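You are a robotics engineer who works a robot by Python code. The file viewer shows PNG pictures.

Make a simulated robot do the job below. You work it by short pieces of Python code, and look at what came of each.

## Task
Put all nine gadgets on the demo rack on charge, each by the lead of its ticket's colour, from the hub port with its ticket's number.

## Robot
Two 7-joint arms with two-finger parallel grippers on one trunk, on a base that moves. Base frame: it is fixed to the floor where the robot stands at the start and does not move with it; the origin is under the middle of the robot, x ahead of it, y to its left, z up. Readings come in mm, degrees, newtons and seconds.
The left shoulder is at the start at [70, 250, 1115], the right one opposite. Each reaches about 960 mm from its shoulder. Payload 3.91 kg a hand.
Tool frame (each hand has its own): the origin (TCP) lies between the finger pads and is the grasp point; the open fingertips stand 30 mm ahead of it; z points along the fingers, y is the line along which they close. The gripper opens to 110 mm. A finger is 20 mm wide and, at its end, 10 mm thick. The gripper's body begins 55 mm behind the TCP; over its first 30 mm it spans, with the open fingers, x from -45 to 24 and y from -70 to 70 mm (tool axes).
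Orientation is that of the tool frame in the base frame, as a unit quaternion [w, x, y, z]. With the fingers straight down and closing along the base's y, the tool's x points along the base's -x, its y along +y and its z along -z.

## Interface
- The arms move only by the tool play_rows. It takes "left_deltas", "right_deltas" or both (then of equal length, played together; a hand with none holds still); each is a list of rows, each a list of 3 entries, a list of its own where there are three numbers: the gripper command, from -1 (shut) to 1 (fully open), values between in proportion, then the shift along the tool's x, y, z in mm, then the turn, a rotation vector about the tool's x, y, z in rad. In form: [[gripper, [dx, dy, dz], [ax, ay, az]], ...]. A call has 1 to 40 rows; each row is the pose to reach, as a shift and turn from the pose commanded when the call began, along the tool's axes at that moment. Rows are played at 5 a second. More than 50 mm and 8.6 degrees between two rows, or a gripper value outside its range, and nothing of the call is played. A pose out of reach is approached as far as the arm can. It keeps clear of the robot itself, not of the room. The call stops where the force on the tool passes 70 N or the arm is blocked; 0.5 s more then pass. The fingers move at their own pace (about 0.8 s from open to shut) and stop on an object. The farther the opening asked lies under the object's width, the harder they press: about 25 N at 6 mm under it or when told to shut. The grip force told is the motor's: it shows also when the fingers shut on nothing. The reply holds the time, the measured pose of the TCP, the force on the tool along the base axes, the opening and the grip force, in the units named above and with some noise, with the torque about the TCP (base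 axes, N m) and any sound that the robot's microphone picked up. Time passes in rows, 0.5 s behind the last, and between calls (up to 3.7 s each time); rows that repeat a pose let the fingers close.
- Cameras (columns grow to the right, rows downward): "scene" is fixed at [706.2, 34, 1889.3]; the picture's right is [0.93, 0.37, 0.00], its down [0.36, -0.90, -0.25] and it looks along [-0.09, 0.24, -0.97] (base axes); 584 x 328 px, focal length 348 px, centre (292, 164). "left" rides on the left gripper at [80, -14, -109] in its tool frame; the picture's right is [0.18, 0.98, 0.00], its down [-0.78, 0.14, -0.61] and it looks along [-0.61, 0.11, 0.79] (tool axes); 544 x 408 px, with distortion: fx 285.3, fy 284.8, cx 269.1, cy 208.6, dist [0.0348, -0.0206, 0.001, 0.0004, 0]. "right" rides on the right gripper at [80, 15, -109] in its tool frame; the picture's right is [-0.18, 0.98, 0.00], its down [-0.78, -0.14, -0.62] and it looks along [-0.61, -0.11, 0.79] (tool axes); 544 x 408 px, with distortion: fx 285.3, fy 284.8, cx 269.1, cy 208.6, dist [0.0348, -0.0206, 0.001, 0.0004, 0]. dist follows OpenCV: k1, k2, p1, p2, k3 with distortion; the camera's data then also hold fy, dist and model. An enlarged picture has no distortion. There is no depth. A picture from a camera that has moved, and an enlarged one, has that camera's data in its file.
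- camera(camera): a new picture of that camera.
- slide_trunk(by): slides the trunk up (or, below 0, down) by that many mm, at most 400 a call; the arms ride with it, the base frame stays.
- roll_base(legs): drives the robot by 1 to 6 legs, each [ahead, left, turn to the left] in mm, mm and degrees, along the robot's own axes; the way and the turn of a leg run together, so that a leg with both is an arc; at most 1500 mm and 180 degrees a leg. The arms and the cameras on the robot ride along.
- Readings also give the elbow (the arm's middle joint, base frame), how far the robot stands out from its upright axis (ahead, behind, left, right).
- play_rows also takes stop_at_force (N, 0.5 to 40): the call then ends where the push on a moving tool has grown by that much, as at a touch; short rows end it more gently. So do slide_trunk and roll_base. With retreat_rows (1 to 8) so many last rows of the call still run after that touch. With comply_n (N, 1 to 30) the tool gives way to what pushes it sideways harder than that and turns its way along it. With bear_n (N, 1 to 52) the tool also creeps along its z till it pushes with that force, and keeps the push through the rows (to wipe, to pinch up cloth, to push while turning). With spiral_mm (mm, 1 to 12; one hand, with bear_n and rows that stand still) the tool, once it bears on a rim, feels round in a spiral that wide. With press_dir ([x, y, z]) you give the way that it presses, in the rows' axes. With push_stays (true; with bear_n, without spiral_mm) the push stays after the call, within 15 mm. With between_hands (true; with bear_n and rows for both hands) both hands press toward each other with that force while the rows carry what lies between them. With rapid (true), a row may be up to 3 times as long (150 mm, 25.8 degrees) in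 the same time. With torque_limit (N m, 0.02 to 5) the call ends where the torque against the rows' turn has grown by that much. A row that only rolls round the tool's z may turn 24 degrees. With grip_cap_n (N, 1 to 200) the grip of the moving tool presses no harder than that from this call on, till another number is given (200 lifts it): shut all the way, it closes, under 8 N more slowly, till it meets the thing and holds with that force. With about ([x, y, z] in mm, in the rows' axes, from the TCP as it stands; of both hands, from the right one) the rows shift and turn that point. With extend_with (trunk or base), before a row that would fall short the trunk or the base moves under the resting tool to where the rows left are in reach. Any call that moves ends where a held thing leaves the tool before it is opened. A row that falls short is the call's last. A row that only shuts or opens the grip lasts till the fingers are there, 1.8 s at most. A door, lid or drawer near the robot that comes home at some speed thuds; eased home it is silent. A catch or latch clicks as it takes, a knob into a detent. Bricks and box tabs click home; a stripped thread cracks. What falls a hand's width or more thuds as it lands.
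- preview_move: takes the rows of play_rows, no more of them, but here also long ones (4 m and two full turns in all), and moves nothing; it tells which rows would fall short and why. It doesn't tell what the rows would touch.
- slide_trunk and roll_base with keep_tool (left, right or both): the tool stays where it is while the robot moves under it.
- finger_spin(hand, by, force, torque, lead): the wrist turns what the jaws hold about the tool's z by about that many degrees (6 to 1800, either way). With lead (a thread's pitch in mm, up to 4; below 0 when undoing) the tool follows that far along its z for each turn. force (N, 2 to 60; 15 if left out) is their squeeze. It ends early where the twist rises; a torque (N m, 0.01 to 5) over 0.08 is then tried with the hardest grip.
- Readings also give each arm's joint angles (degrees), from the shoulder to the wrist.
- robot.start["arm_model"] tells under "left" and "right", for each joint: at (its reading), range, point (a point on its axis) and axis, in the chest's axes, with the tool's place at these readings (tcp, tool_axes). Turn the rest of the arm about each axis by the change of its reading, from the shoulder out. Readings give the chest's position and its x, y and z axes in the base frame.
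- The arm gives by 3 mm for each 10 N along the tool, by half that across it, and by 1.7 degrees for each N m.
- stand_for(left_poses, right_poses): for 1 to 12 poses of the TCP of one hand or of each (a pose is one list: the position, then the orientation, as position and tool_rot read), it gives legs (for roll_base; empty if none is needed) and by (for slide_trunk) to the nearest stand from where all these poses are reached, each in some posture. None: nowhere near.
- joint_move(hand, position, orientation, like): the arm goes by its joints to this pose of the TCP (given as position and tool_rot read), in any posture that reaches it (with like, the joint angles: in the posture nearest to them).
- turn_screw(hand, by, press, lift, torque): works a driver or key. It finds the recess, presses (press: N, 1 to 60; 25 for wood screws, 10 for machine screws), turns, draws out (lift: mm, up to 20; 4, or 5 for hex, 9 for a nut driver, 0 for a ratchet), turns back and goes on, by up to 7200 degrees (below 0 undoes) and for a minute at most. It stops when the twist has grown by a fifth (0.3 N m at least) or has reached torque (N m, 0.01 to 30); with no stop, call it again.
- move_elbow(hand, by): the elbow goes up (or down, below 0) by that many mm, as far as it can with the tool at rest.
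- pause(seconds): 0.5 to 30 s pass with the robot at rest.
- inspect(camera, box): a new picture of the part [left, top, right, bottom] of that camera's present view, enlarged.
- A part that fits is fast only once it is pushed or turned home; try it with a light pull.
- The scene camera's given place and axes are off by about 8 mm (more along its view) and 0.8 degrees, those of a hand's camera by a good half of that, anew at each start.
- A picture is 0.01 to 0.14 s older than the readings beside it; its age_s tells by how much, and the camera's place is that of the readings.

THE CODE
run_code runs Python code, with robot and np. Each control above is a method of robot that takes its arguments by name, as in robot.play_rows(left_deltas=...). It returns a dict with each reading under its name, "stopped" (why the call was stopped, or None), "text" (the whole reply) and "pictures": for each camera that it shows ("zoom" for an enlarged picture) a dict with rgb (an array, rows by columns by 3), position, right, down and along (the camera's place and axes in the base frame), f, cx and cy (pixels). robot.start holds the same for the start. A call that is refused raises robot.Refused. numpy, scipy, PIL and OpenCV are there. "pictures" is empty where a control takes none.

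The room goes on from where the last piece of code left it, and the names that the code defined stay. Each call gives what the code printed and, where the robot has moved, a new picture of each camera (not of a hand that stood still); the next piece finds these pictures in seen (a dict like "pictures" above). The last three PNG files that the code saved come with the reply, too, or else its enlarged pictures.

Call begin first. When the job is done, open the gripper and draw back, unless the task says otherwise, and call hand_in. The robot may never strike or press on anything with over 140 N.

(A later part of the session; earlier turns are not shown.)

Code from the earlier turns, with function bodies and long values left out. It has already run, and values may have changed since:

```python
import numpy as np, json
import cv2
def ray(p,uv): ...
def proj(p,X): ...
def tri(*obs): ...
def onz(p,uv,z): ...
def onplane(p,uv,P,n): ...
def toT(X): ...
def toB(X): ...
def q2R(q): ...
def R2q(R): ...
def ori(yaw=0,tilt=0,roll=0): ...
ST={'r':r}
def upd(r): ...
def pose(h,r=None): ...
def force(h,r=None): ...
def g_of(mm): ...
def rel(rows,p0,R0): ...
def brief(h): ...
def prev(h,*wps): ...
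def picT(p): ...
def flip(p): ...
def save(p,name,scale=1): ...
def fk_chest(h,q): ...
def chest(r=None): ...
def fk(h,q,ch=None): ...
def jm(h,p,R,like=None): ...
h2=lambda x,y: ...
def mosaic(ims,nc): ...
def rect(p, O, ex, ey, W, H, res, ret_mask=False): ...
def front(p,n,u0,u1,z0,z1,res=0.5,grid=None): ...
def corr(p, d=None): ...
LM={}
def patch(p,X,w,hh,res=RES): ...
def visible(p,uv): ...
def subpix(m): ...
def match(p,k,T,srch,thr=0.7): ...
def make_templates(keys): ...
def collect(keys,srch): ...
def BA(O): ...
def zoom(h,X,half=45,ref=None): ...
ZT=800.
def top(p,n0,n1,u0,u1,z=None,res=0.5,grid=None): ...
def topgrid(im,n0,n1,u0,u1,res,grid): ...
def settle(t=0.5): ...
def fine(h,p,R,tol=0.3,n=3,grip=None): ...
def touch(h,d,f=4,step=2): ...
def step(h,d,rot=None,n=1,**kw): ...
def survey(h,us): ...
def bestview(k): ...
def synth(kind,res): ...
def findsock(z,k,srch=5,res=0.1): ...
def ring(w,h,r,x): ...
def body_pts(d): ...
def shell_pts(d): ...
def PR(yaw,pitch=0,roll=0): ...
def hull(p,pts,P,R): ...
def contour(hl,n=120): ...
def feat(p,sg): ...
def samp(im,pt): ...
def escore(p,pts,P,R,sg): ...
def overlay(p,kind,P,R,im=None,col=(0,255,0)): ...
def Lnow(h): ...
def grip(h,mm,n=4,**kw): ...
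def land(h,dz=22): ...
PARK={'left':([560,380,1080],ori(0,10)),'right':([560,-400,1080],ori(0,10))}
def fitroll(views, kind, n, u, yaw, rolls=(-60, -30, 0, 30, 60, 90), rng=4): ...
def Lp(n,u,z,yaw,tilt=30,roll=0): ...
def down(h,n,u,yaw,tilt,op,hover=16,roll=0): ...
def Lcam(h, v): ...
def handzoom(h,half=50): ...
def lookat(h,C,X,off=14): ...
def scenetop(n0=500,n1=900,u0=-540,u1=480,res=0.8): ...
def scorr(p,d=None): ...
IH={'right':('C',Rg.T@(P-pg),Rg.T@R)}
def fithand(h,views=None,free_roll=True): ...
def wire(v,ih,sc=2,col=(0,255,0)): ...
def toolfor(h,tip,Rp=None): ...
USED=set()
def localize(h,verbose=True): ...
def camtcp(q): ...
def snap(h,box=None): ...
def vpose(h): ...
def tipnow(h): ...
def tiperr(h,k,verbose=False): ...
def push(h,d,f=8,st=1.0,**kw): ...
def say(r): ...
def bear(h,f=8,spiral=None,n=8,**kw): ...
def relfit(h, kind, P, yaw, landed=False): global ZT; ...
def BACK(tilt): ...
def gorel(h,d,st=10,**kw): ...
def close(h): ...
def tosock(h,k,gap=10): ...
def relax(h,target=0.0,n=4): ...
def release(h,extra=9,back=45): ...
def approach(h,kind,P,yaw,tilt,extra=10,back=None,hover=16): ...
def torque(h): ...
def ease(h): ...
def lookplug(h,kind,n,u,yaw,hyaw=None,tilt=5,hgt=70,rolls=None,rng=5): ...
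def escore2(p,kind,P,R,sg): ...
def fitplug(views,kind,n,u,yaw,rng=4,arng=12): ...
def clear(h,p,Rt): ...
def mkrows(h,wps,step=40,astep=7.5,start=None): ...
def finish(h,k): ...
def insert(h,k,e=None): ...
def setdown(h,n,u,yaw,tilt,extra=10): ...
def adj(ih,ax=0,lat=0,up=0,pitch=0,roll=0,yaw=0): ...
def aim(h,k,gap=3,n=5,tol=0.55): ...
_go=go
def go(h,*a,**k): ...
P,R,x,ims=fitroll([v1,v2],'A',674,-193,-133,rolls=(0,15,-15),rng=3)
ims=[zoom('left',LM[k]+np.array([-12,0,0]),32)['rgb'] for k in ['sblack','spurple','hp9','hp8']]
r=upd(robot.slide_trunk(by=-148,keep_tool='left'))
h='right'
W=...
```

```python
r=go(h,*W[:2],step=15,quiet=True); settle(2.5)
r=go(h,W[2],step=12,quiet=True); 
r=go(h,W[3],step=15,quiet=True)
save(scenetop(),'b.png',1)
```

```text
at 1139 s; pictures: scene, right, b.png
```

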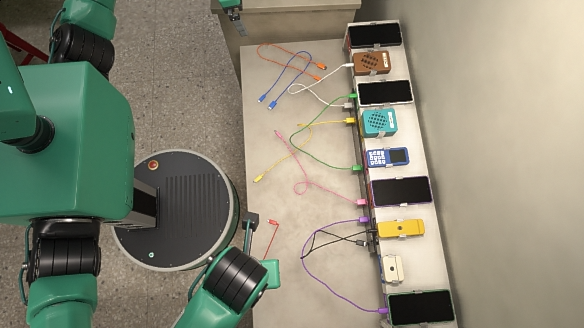

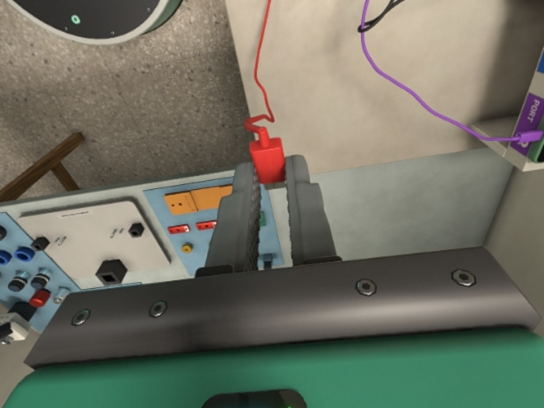

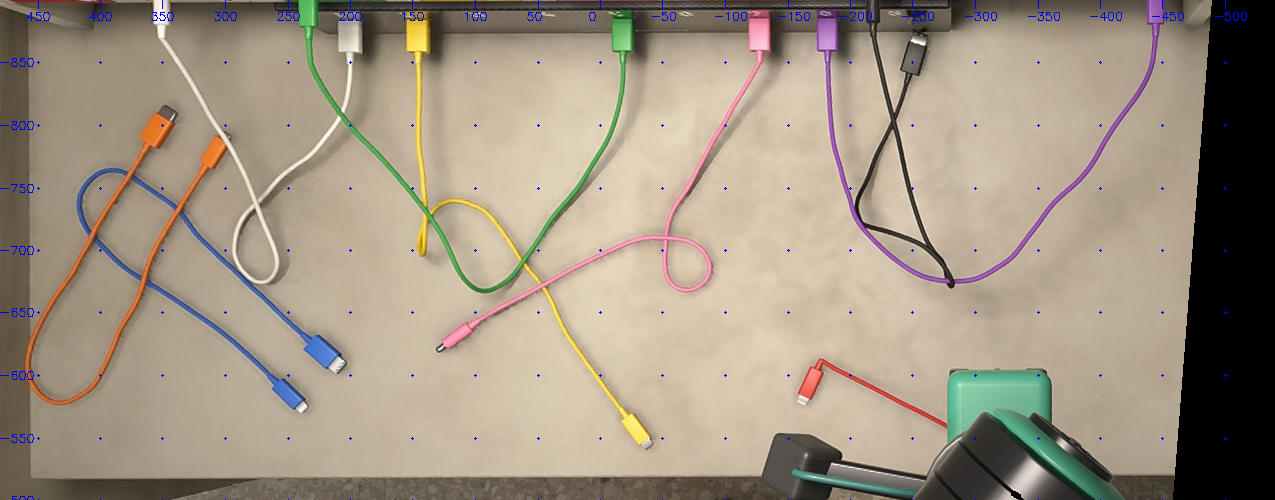

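```python
r=go(h,*W[4:],step=15,quiet=True)
a=snap(h); save(a,'a.png',1.5)
IHr=('A',np.array([-1.,0,27.]),ori(0,5).T)
ih,ims=None,None
IH[h]=IHr
try:
    ih,ims=fithand(h); save(ims[0],'b.png',1.5)
except Exception as e: print(e)
```

```text
in hand d(ax,lat,up),pitch,roll,yaw [ 2.82  0.1  -1.22 17.7   0.13  0.05] t [-2.56  0.11 31.23]
at 1145 s; pictures: scene, right, a.png, b.png
```

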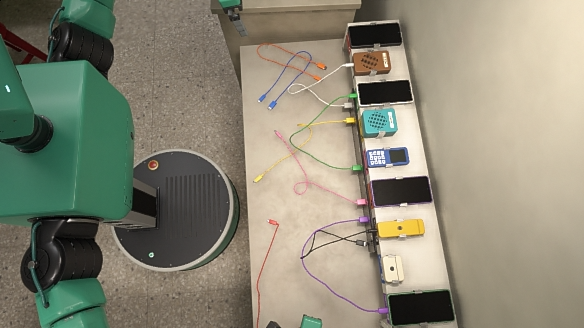

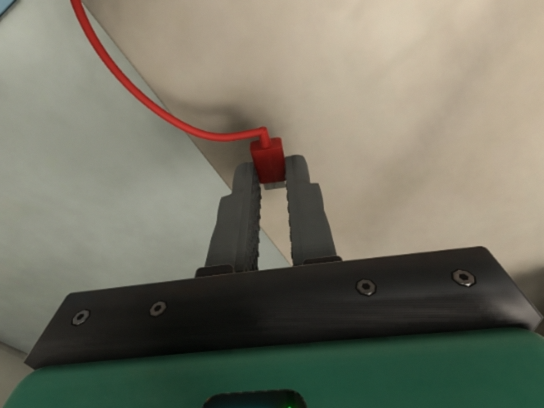

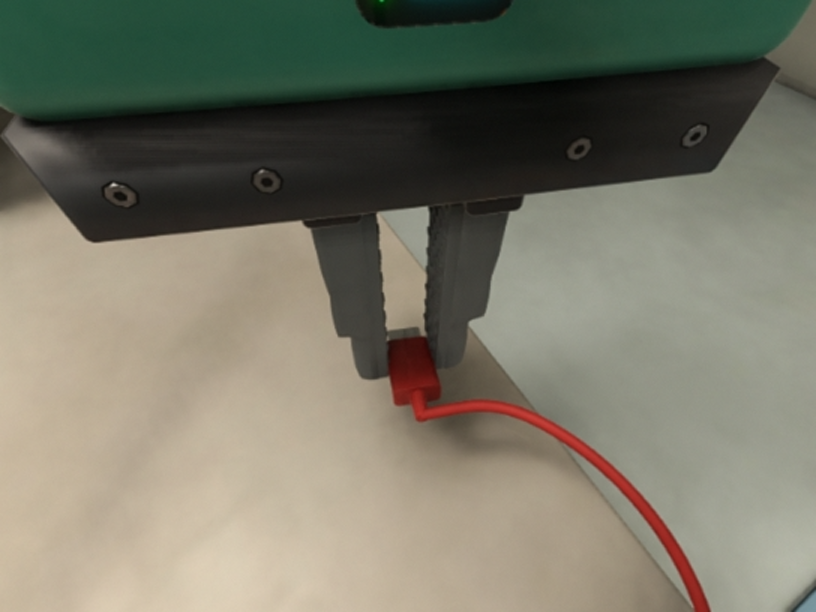

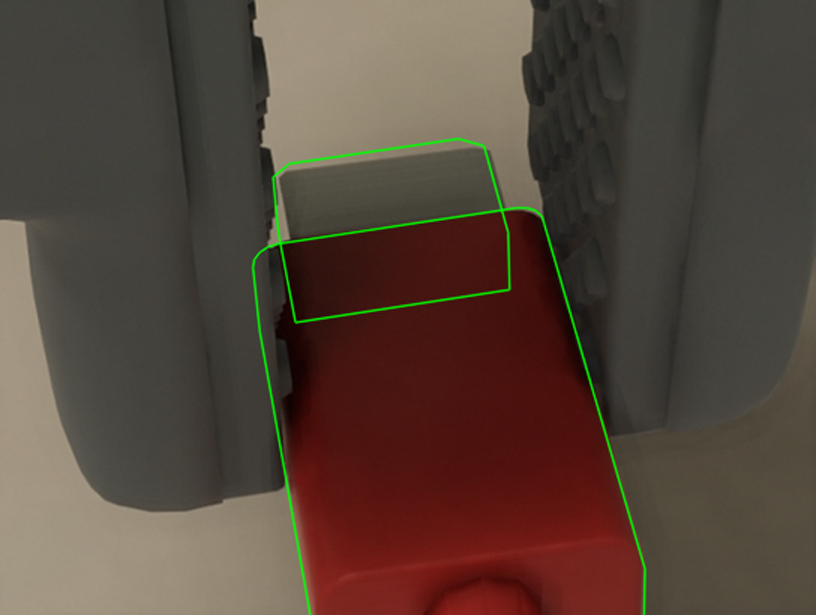

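```python
IH[h]=ih
p,Rt=Lp(672,-420,ZT+22,20,10); r=go(h,(p+[0,0,15],Rt),(p,Rt),step=10,quiet=True)
r=gorel(h,[0,0,-24],st=1.5,stop_at_force=3); print(r['stopped'],Lnow(h))
grip(h,26,n=4); gorel(h,[0,0,40],st=9)
r=go(h,(*Lp(640,-400,ZT+130,0,5),70),quiet=True)
a=snap(h); save(a,'a.png',1.5)
r=go(h,([500,-420,1080],ori(0,10),70),quiet=True)
save(scenetop(),'b.png',1)
```

```text
stopped in row 14 (right hand): the force on the tool changed by as much as was asked; the commanded pose now lies on the row's line, as far along as the tool got [ 672.77 -419.76  803.8 ]
at 1156 s; pictures: scene, right, a.png, b.png
```

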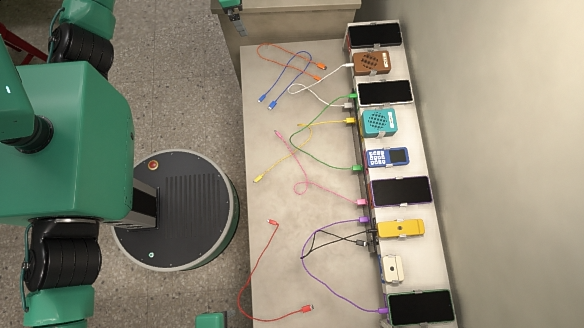

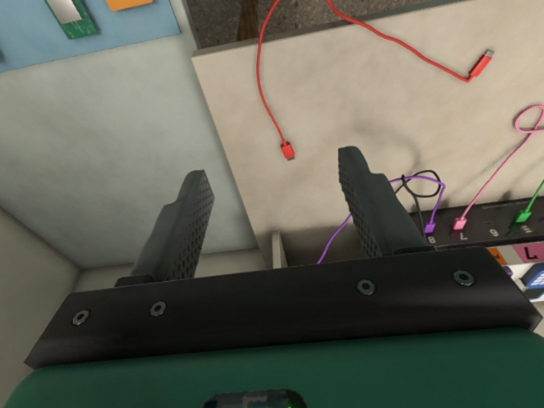

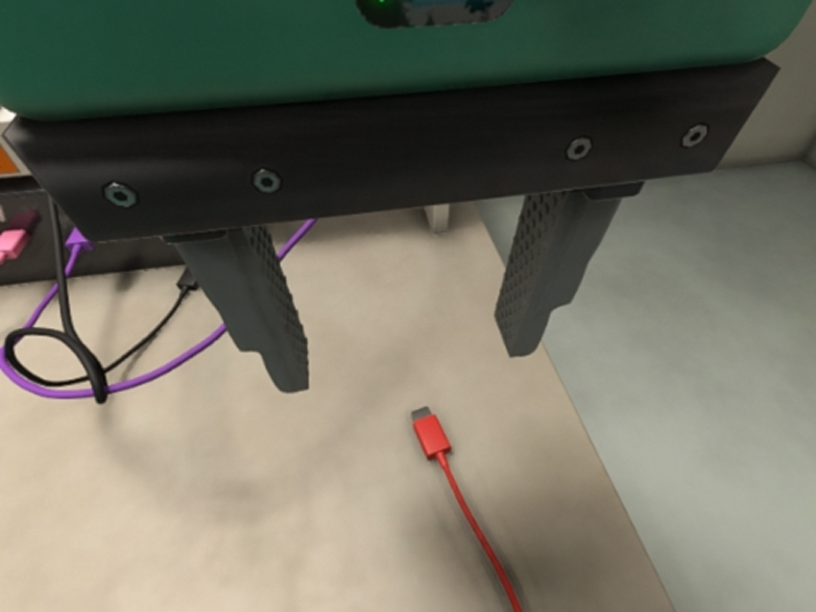

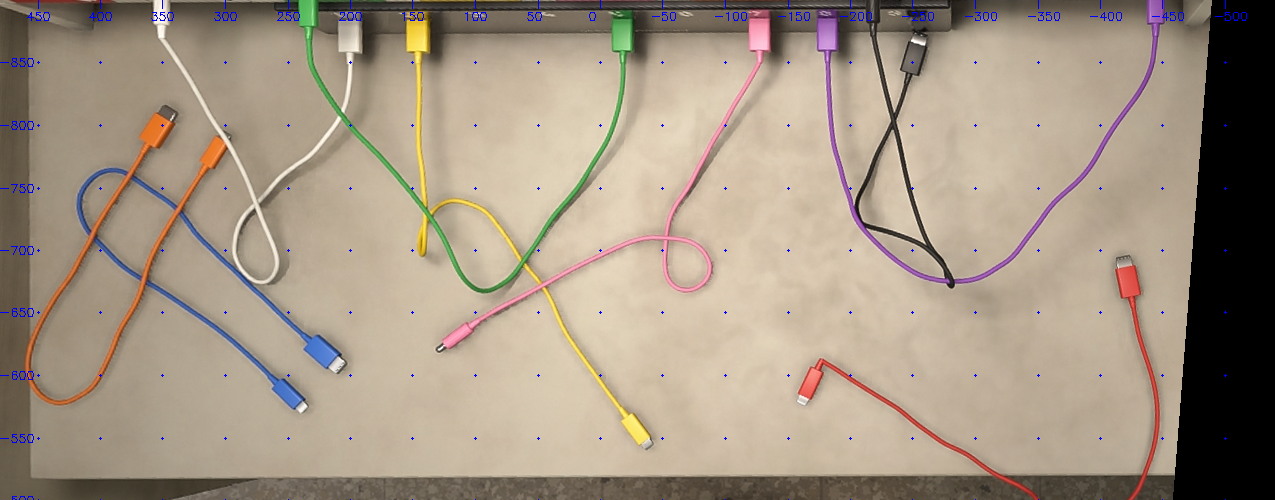

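```python
r=go(h,(*Lp(690,-250,ZT+170,0,15),100),quiet=True)
a=snap(h); save(a,'a.png',2)
z=zoom(h,[740,-245,860],85); save(z,'b.png',2)
V1=z
```

```text
at 1158 s; pictures: scene, right, a.png, b.png
```

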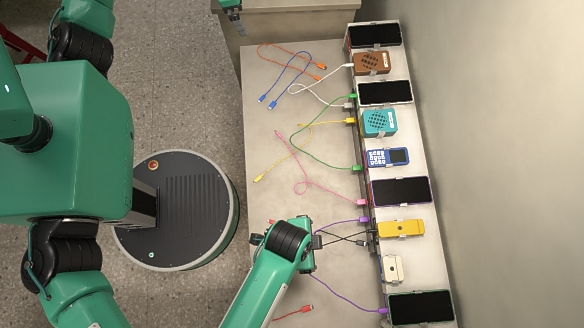

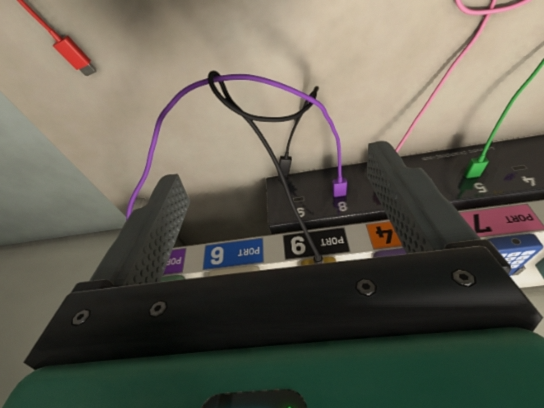

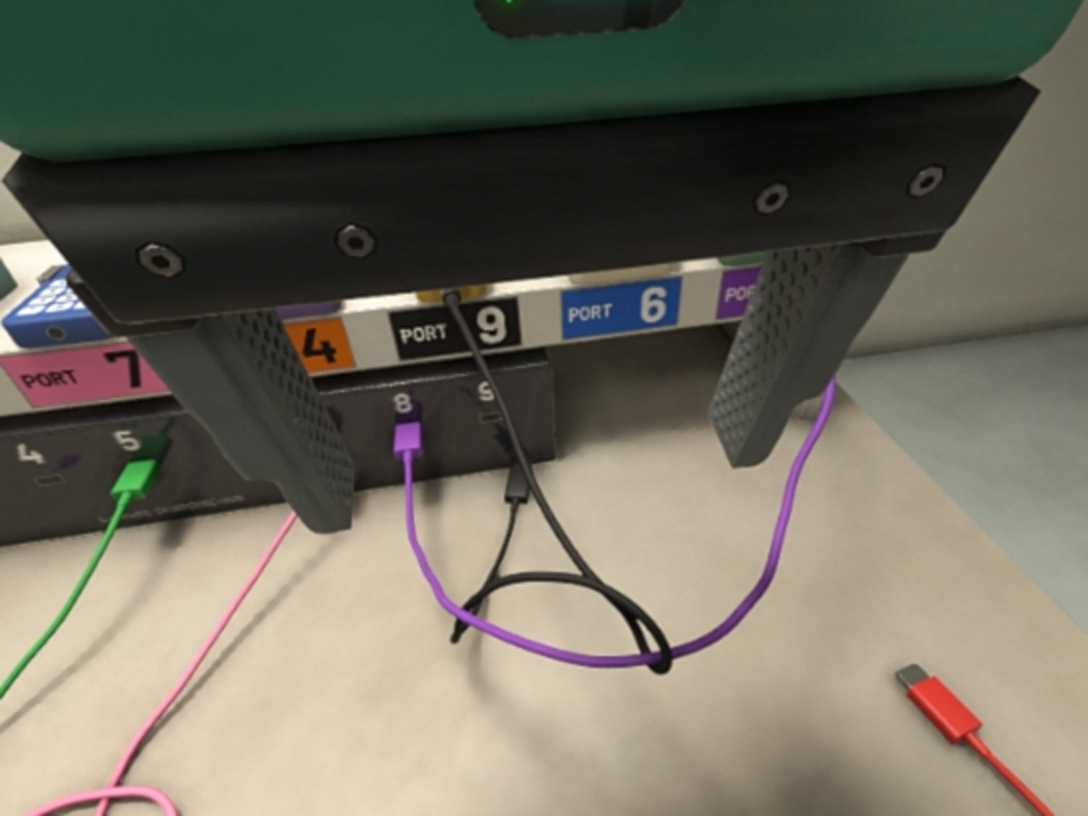

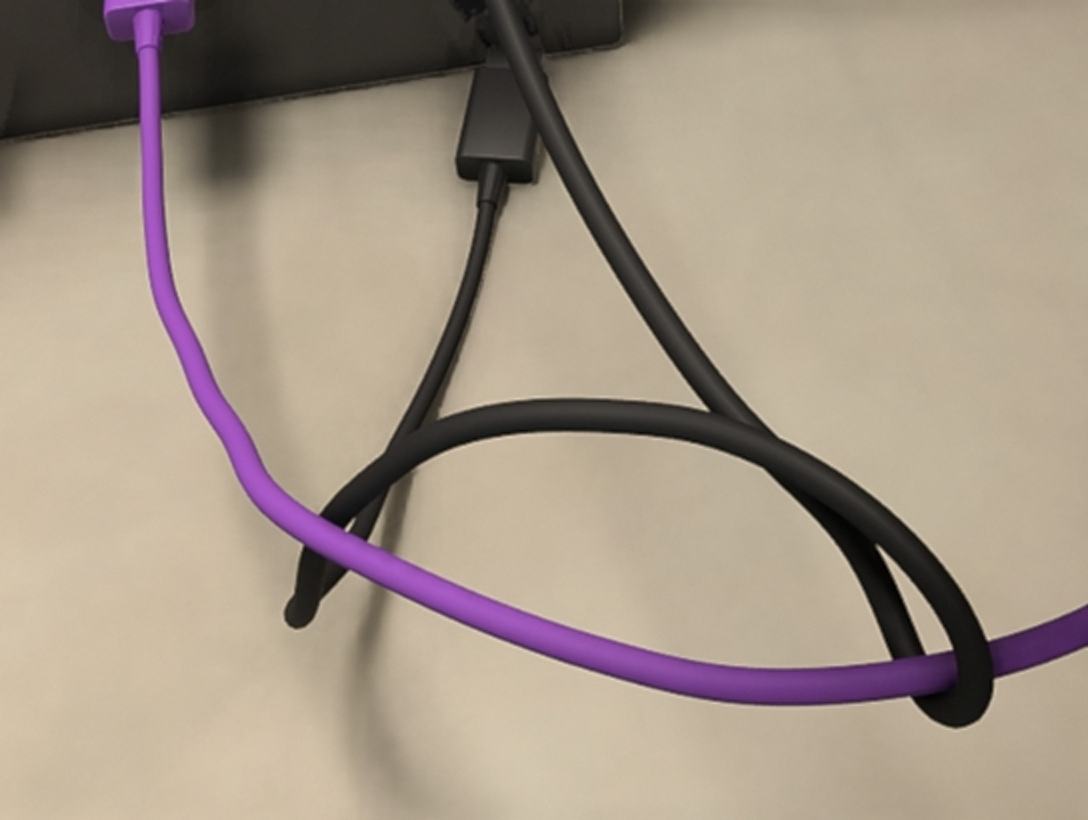

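```python
r=go(h,(*Lp(640,-200,1050,0,45),30),quiet=True)
r=go('left',([600,120,1130],ori(-45,20),110),([590,40,1150],ori(-90,45),110),quiet=True)
p,Rt=pose(h)
z=zoom('left',p+Rt@np.array([0,0,-70.]),130)
# orthographic resampling in right tool's mid-plane
def planeimg(v,p,Rt,y=0,x0=-90,x1=130,z0=-200,z1=40,res=0.3):
    xs=np.arange(x0,x1,res);zs=np.arange(z0,z1,res);X,Z=np.meshgrid(xs,zs)
    P=np.stack([X,np.full_like(X,y),Z],-1).reshape(-1,3)@Rt.T+p
    uv=proj(v,P).reshape(len(zs),len(xs),2).astype(np.float32)
    im=cv2.remap(v['rgb'],uv[...,0],uv[...,1],cv2.INTER_CUBIC)
    for x in range(-80,130,20):
        for zz in range(-200,40,20):
            cv2.circle(im,(int((x-x0)/res),int((zz-z0)/res)),2,(255,0,0),-1)
    for x in range(-80,130,20): cv2.putText(im,str(x),(int((x-x0)/res),12),0,0.4,(255,255,0))
    for zz in range(-180,40,20): cv2.putText(im,str(zz),(0,int((zz-z0)/res)),0,0.4,(255,255,0))
    return im
save(planeimg(z,p,Rt,y=20),'a.png'); save(snap('left'),'b.png',1.5)
```

```text
['left hand out of reach, approached as far as the arm can: row 12 (row 12: joint 7 at its end (1 is at the shoulder); short by 6.0 mm and 3.0 degrees)']
left t 1163.7 p [ 592.7    69.32 1141.3 ] z [ 0.13 -0.58 -0.81] y [ 0.96  0.27 -0.04] F [0.54 0.4  0.2 ] open 109.9 gf 0.1 elb [ 516.  424. 1019.] stop None
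Traceback (most recent call last):
  File "code154", line 2, in <module>
    r=go('left',([600,120,1130],ori(-45,20),110),([590,40,1150],ori(-90,45),110),quiet=True)
  File "code96", line 6, in go
    say(r);brief(h);raise RuntimeError('move fell short')
                    ^^^^^^^^^^^^^^^^^^^^^^^^^^^^^^^^^^^^^
RuntimeError: move fell short
at 1164 s; pictures: scene, right, left
```

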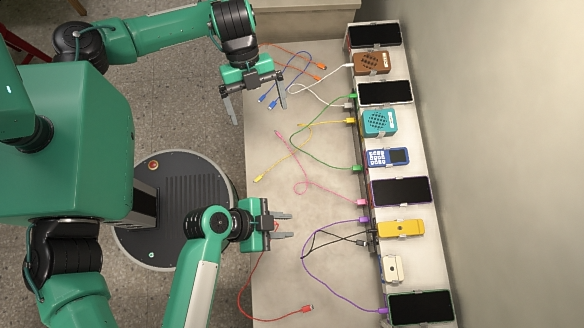

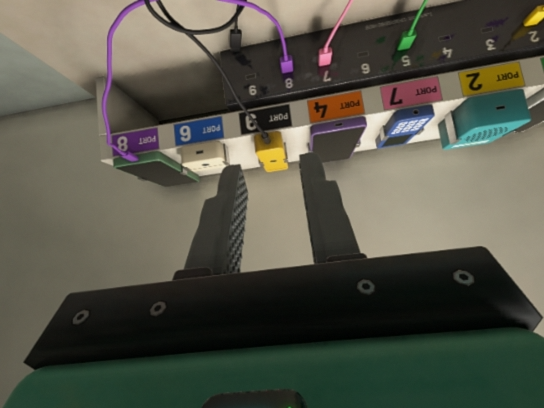

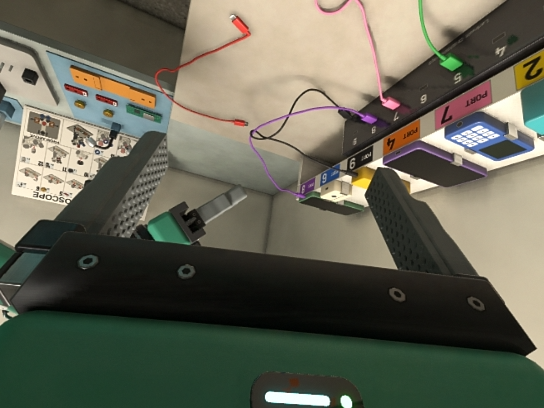

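```python
r=go(h,(*Lp(700,-200,990,0,45),30),quiet=True)
p,Rt=pose(h)
z=zoom('left',p+Rt@np.array([0,0,-60.]),120)
def planeimg(v,p,Rt,y=0,x0=-90,x1=130,z0=-200,z1=40,res=0.3):
    xs=np.arange(x0,x1,res);zs=np.arange(z0,z1,res);X,Z=np.meshgrid(xs,zs)
    P=np.stack([X,np.full_like(X,y),Z],-1).reshape(-1,3)@Rt.T+p
    uv=proj(v,P).reshape(len(zs),len(xs),2).astype(np.float32)
    im=cv2.remap(v['rgb'],uv[...,0],uv[...,1],cv2.INTER_CUBIC)
    for x in range(-80,130,20):
        for zz in range(-200,40,20):
            cv2.circle(im,(int((x-x0)/res),int((zz-z0)/res)),2,(255,0,0),-1)
    for x in range(-80,130,20): cv2.putText(im,str(x),(int((x-x0)/res),12),0,0.4,(255,255,0))
    for zz in range(-180,40,20): cv2.putText(im,str(zz),(0,int((zz-z0)/res)),0,0.4,(255,255,0))
    return im
print(Rt.T@(z['position']-p))
save(planeimg(z,p,Rt,y=20),'a.png'); save(z,'b.png',1.8)
```

```text
[ -18.96  383.57 -211.77]
at 1165 s; pictures: scene, right, a.png, b.png
```

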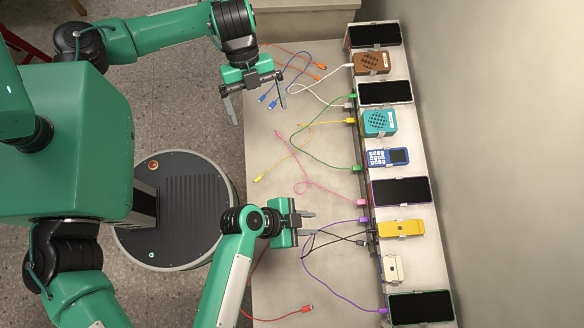

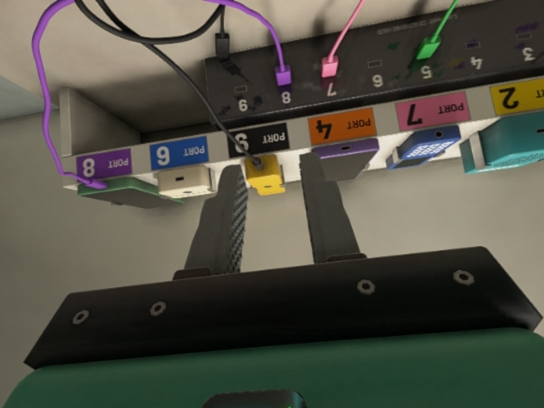

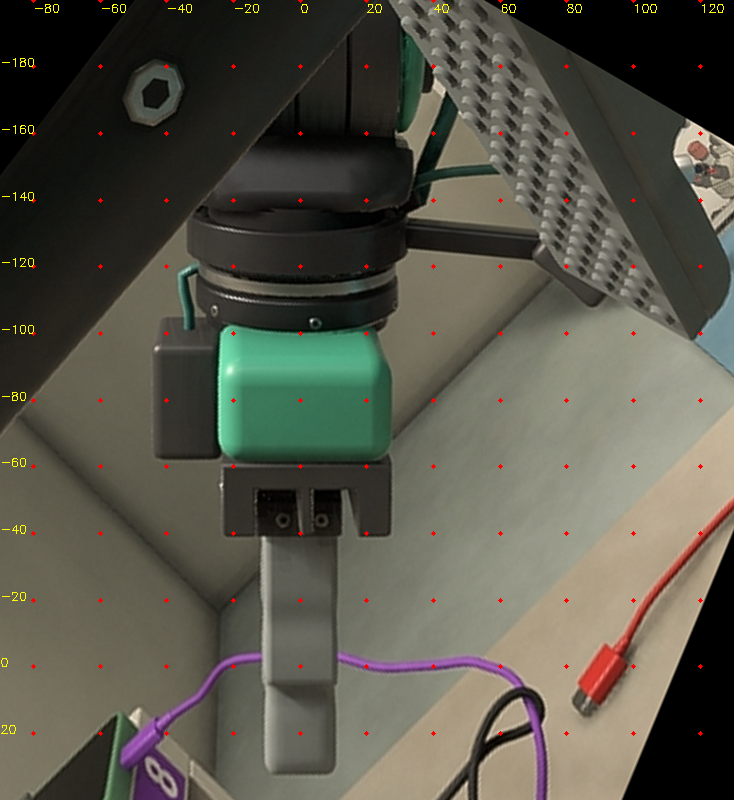

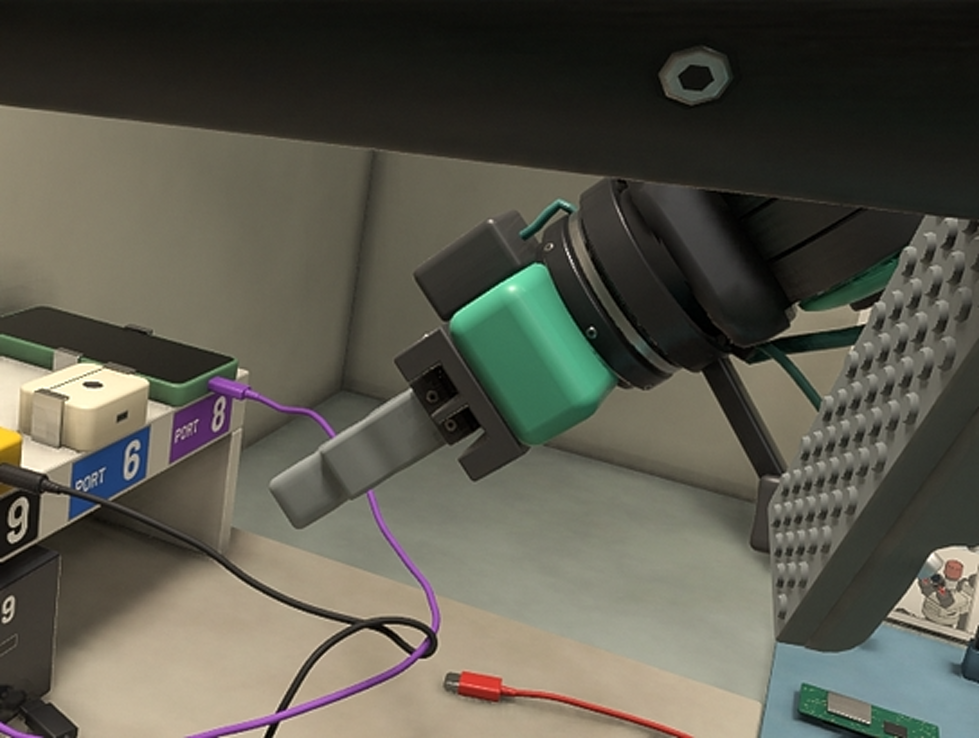

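```python
USED.discard('hp9')
r=go('left',([600,60,1060],ori(-50,35),110),([640,20,960],ori(-52,42),110),quiet=True)
r=go(h,(*Lp(790,-262,985,-10,30),40),quiet=True)
z=zoom(h,[855,-251,804],40)
P,R,x,ims=fitroll([z],'A',855,-251,-14,rolls=(-15,0,15),rng=4); print(P,x)
zl=zoom('left',[855,-251,804],40)
save(mosaic([ims[0],overlay(zl,'A',P,R)],2),'a.png',1.4)
```

```text
['the left forearm leant on something, up to 22 N', 'stops so far: 1', 'stopped in row 7 (left hand): the arm was blocked (forearm on something outside); the commanded pose is now the measured one']
left t 1167.0 p [ 613.79   45.95 1026.7 ] z [ 0.38 -0.47 -0.79] y [ 0.77  0.64 -0.01] F [ 0.13  0.27 -1.1 ] open 109.9 gf 0.0 elb [490. 443. 980.] stop stopped in row 7 (left hand): the arm was blocked (forearm on something outside); the commanded pose is now the measured one
Traceback (most recent call last):
  File "code156", line 2, in <module>
    r=go('left',([600,60,1060],ori(-50,35),110),([640,20,960],ori(-52,42),110),quiet=True)
  File "code96", line 6, in go
    say(r);brief(h);raise RuntimeError('move fell short')
                    ^^^^^^^^^^^^^^^^^^^^^^^^^^^^^^^^^^^^^
RuntimeError: move fell short
at 1167 s; pictures: scene, left
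```

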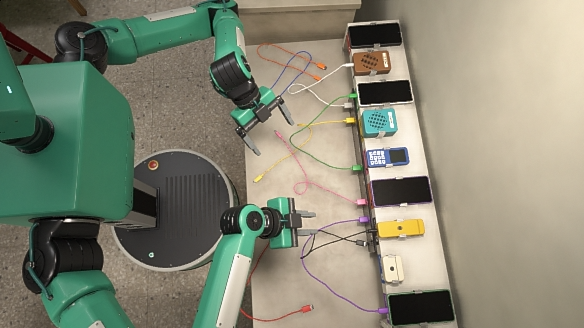

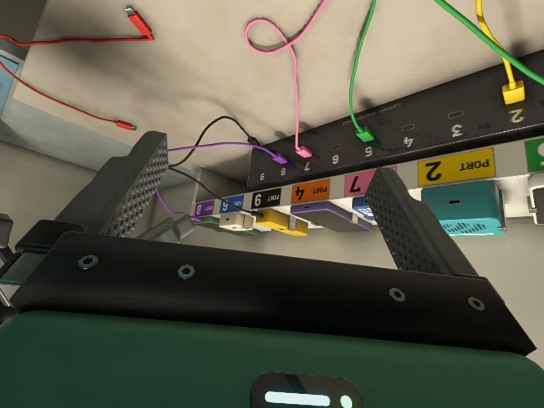

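```python
p,Rt=pose('left')
r=go('left',(p+[-10,10,70],Rt),step=15,quiet=True); brief('left')
r=upd(robot.move_elbow(hand='left',by=250)); say(r); brief('left'); print(r['left_joint angles'])
```

```text
left t 1168.4 p [ 602.02   57.08 1096.9 ] z [ 0.38 -0.47 -0.79] y [ 0.77  0.64 -0.01] F [ 0.13 -0.4   0.3 ] open 109.9 gf 0.0 elb [ 509.  442. 1023.] stop None
   ['stops so far: 1']
left t 1170.5 p [ 603.45   58.15 1096.2 ] z [ 0.38 -0.47 -0.79] y [ 0.77  0.64 -0.01] F [-0.36  0.85 -1.  ] open 109.9 gf 0.1 elb [ 447.  508. 1263.] stop None
[116.6, 42.8, -98.9, 125.8, -90.6, 54.8, -142.1]
at 1171 s; pictures: scene, left
```

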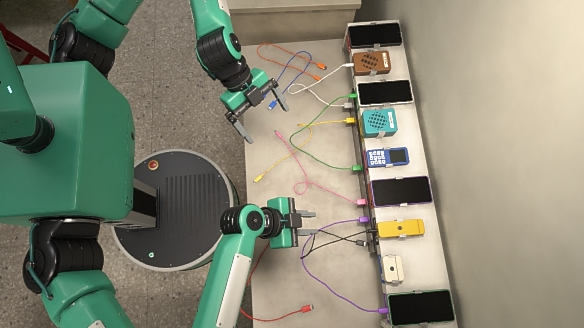

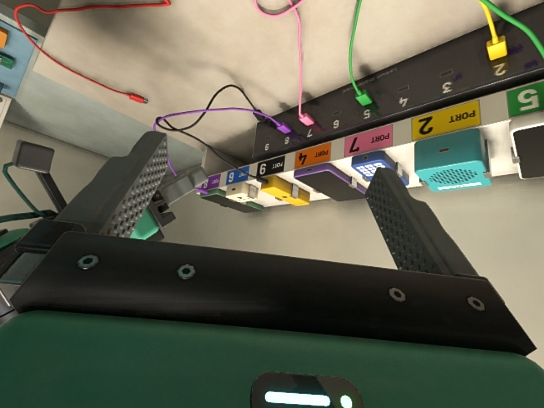

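```python
def elbow(h): return toT(np.array(ST['r'][h+'_elbow']))
print(elbow('left'),elbow('right'))
def go(h,*a,**k):
    if h=='left' and elbow(h)[2]<1150: raise RuntimeError('left elbow low: %s'%elbow(h))
    r=_go(h,*a,**k)
    if 'out of reach' in r['text'] or 'leant' in r['text'] or (r['stopped'] and 'stop_at_force' not in k):
        say(r);brief(h);raise RuntimeError('move fell short')
    if elbow(h)[2]<1130: print('WARNING elbow',h,elbow(h))
    return r
r=go('left',([650,10,1020],ori(-50,35),110),quiet=True); print(elbow('left'))
r=go(h,(*Lp(790,-262,985,-10,30),40),quiet=True)
z=zoom(h,[855,-251,804],40)
P,R,x,ims=fitroll([z],'A',855,-251,-14,rolls=(-15,0,15),rng=4); print(P,x)
zl=zoom('left',[855,-251,804],40)
save(mosaic([ims[0],overlay(zl,'A',P,R)],2),'a.png',1.4)
```

```text
[ 447.    507.69 1263.4 ] [ 429.58 -541.13 1232.3 ]
[ 502.29  451.18 1239.2 ]
fit n,u,yaw,roll,pitch [ 850.85 -246.68  -17.67   -5.28    4.83]
[ 862.24 -250.31  806.58] [ 850.85 -246.68  -17.67   -5.28    4.83]
at 1173 s; pictures: scene, right, left, a.png
```

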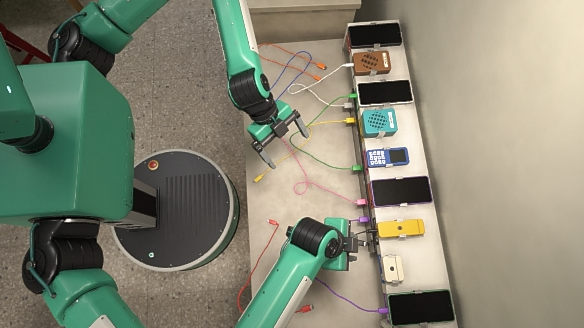

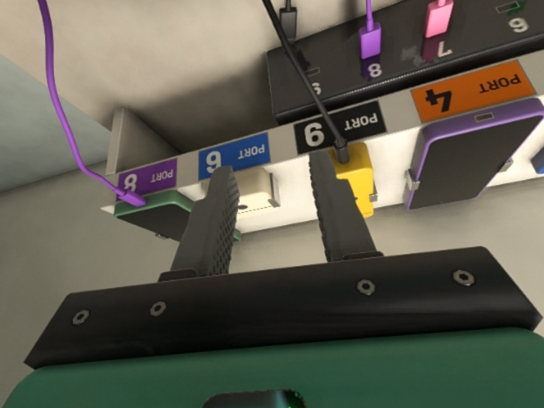

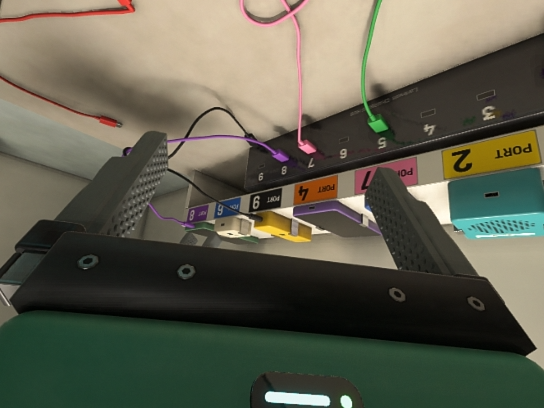

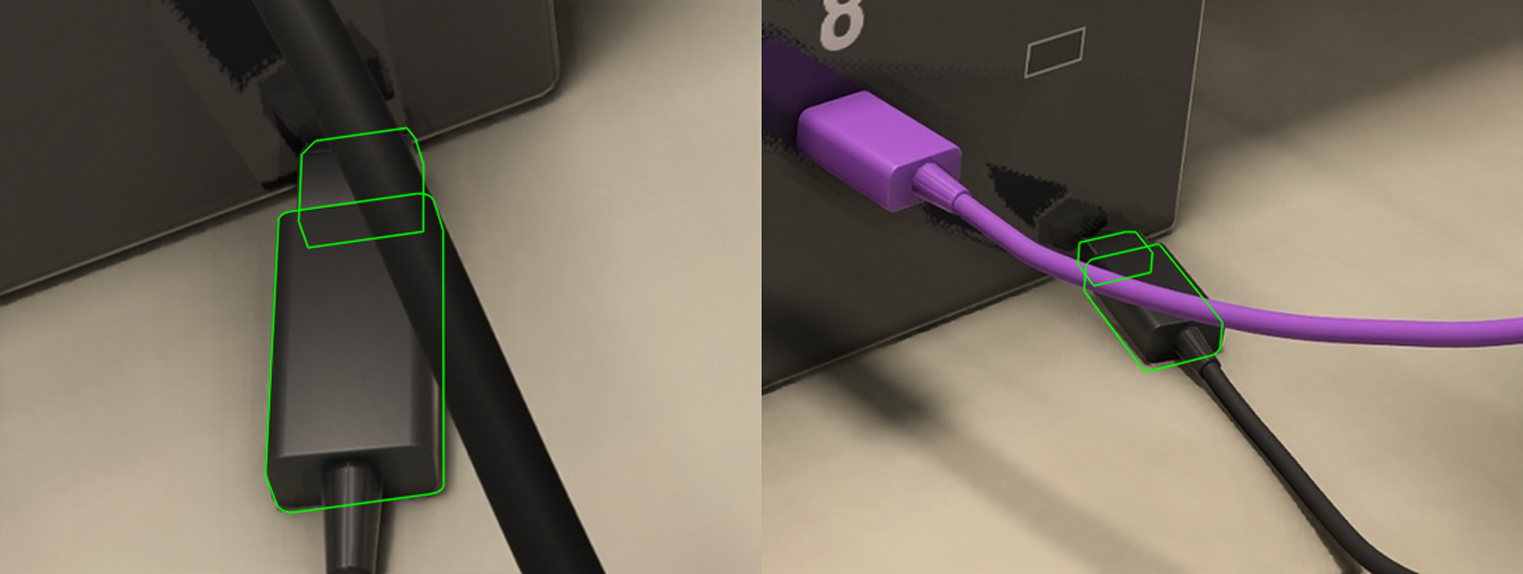

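```python
PB=np.array([863,-250.5,804.]);yB=-17.5
r=go(h,(*Lp(765,-238,975,yB,45),54),step=15,quiet=True)
r=go(h,(*Lp(770,-238,895,yB,45),54),step=8,quiet=True,stop_at_force=2.5); print(r['stopped'],force(h),elbow(h))
save(mosaic([snap(h)['rgb'],snap('left',[200,120,440,300])['rgb']],2),'a.png',1.5)
```

```text
None [0.04 0.76 0.4 ] [ 475.51 -504.81 1194.4 ]
at 1178 s; pictures: scene, right, a.png
```

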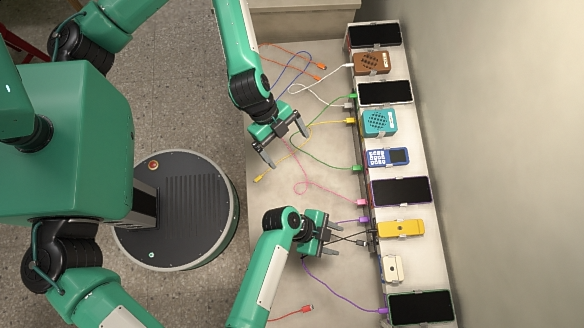

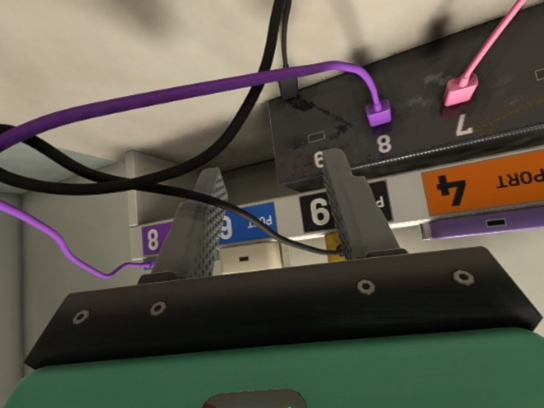

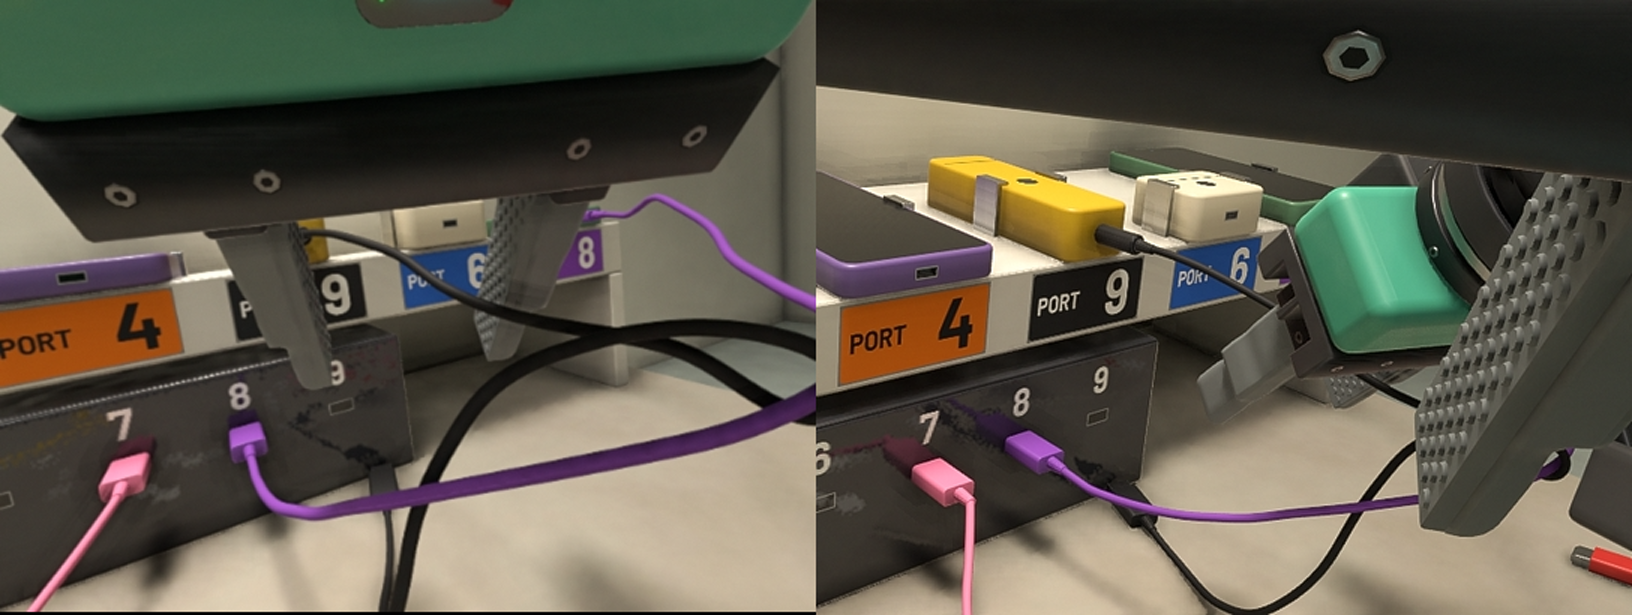

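```python
r=go(h,(*Lp(825,-241,880,yB,45),36),(*Lp(842,-244,835,yB,45),28),step=5,quiet=True,stop_at_force=2.0); print(r['stopped'],force(h),Lnow(h))
save(mosaic([snap(h)['rgb'],snap('left',[200,120,440,300])['rgb']],2),'a.png',1.5)
```

```text
None [ 0.94 -0.13  0.3 ] [ 841.84 -244.08  834.32]
at 1183 s; pictures: scene, right, a.png
```

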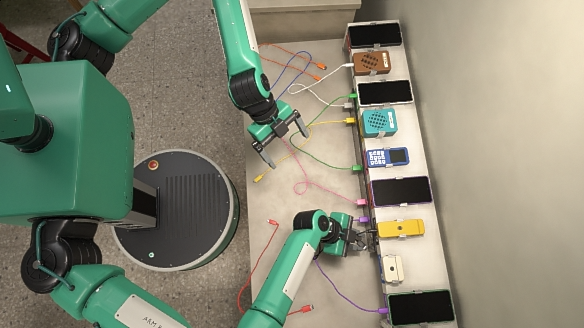

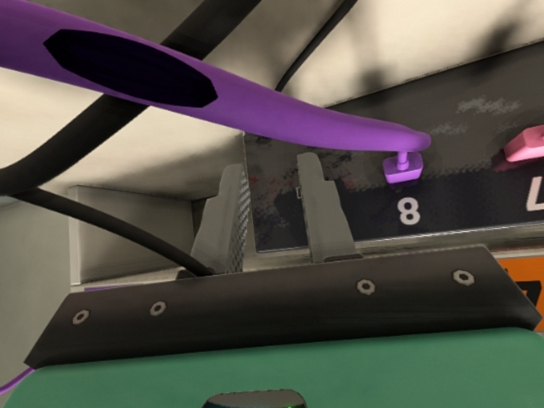

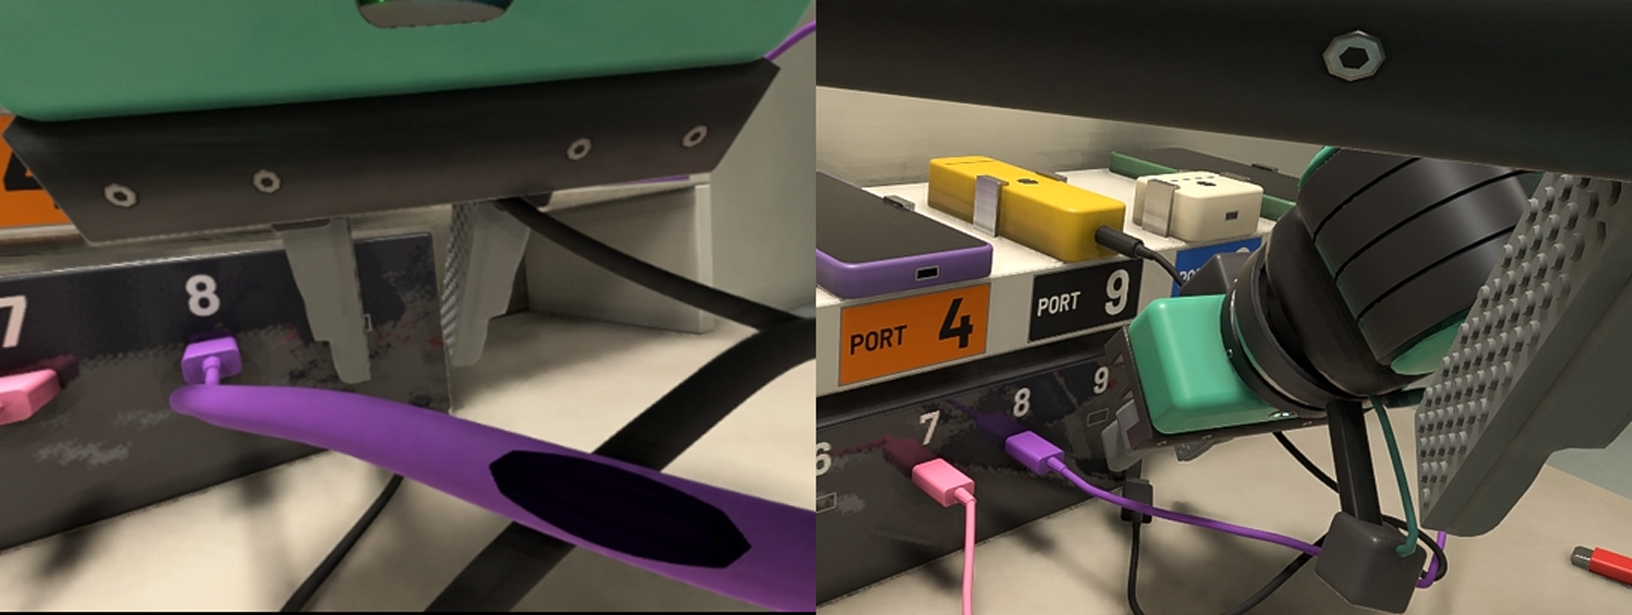

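```python
zl=zoom('left',[855,-245,806],45)
P,R,x,ims=fitroll([zl],'A',852,-245,-35,rolls=(-15,0,15),rng=6); print(P,x)
save(mosaic([(255*(zl['rgb']/255.)**0.6).astype(np.uint8),ims[0]],2),'a.png',1.5)
```

```text
fit n,u,yaw,roll,pitch [ 852.53 -250.41  -46.4    -1.02    2.75]
[ 860.8  -259.09  805.26] [ 852.53 -250.41  -46.4    -1.02    2.75]
at 1183 s; pictures: a.png
```

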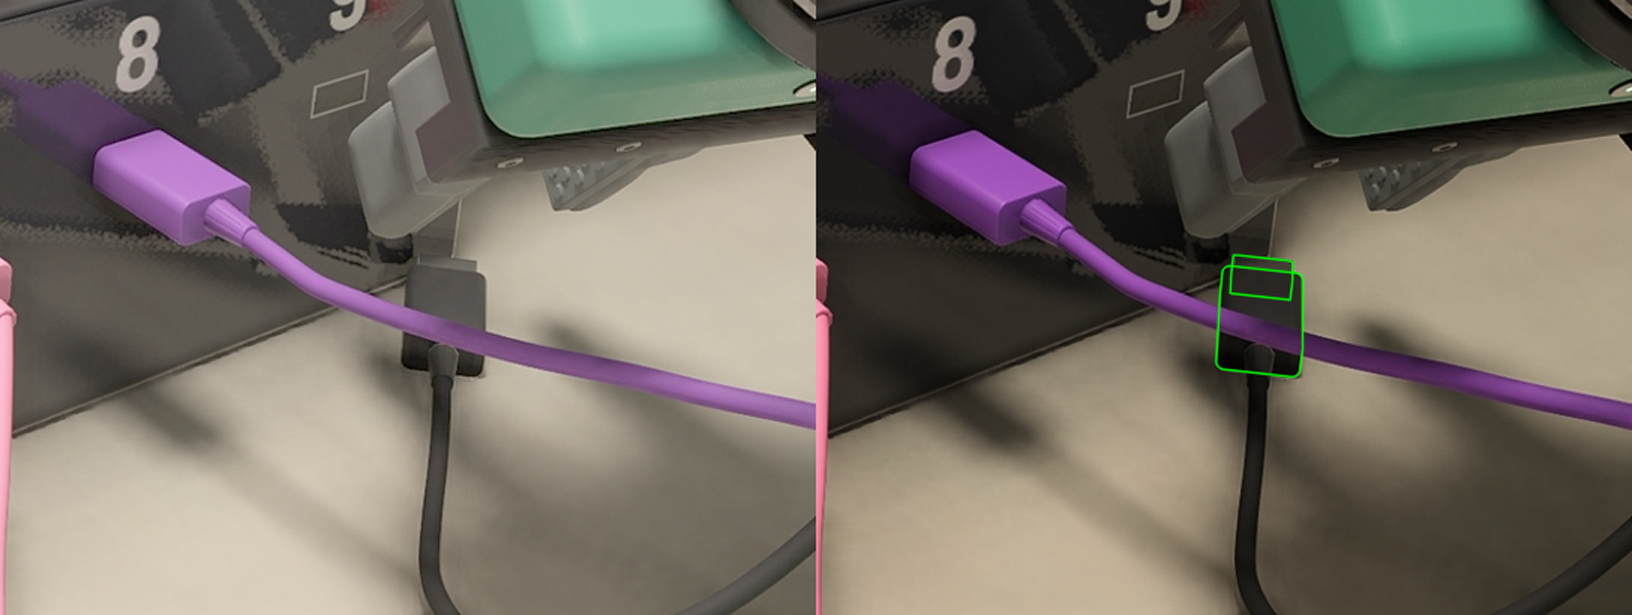

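```python
r=go(h,(*Lp(844,-248,830,yB,45),40),(*Lp(845,-248.5,814,yB,45),40),step=4,quiet=True,stop_at_force=2.0); print(r['stopped'],force(h),Lnow(h))
zl=zoom('left',[850,-245,812],50)
P,R,x,ims=fitroll([zl],'A',852,-251,-46,rolls=(0,),rng=6); print(P,x)
save(mosaic([snap(h)['rgb'],ims[0]],2),'a.png',1.5)
```

```text
None [0.22 0.   0.5 ] [ 845.45 -249.3   813.77]
fit n,u,yaw,roll,pitch [ 853.08 -249.93  -51.72    1.16   -1.46]
[ 860.52 -259.34  804.13] [ 853.08 -249.93  -51.72    1.16   -1.46]
at 1184 s; pictures: scene, right, a.png
```

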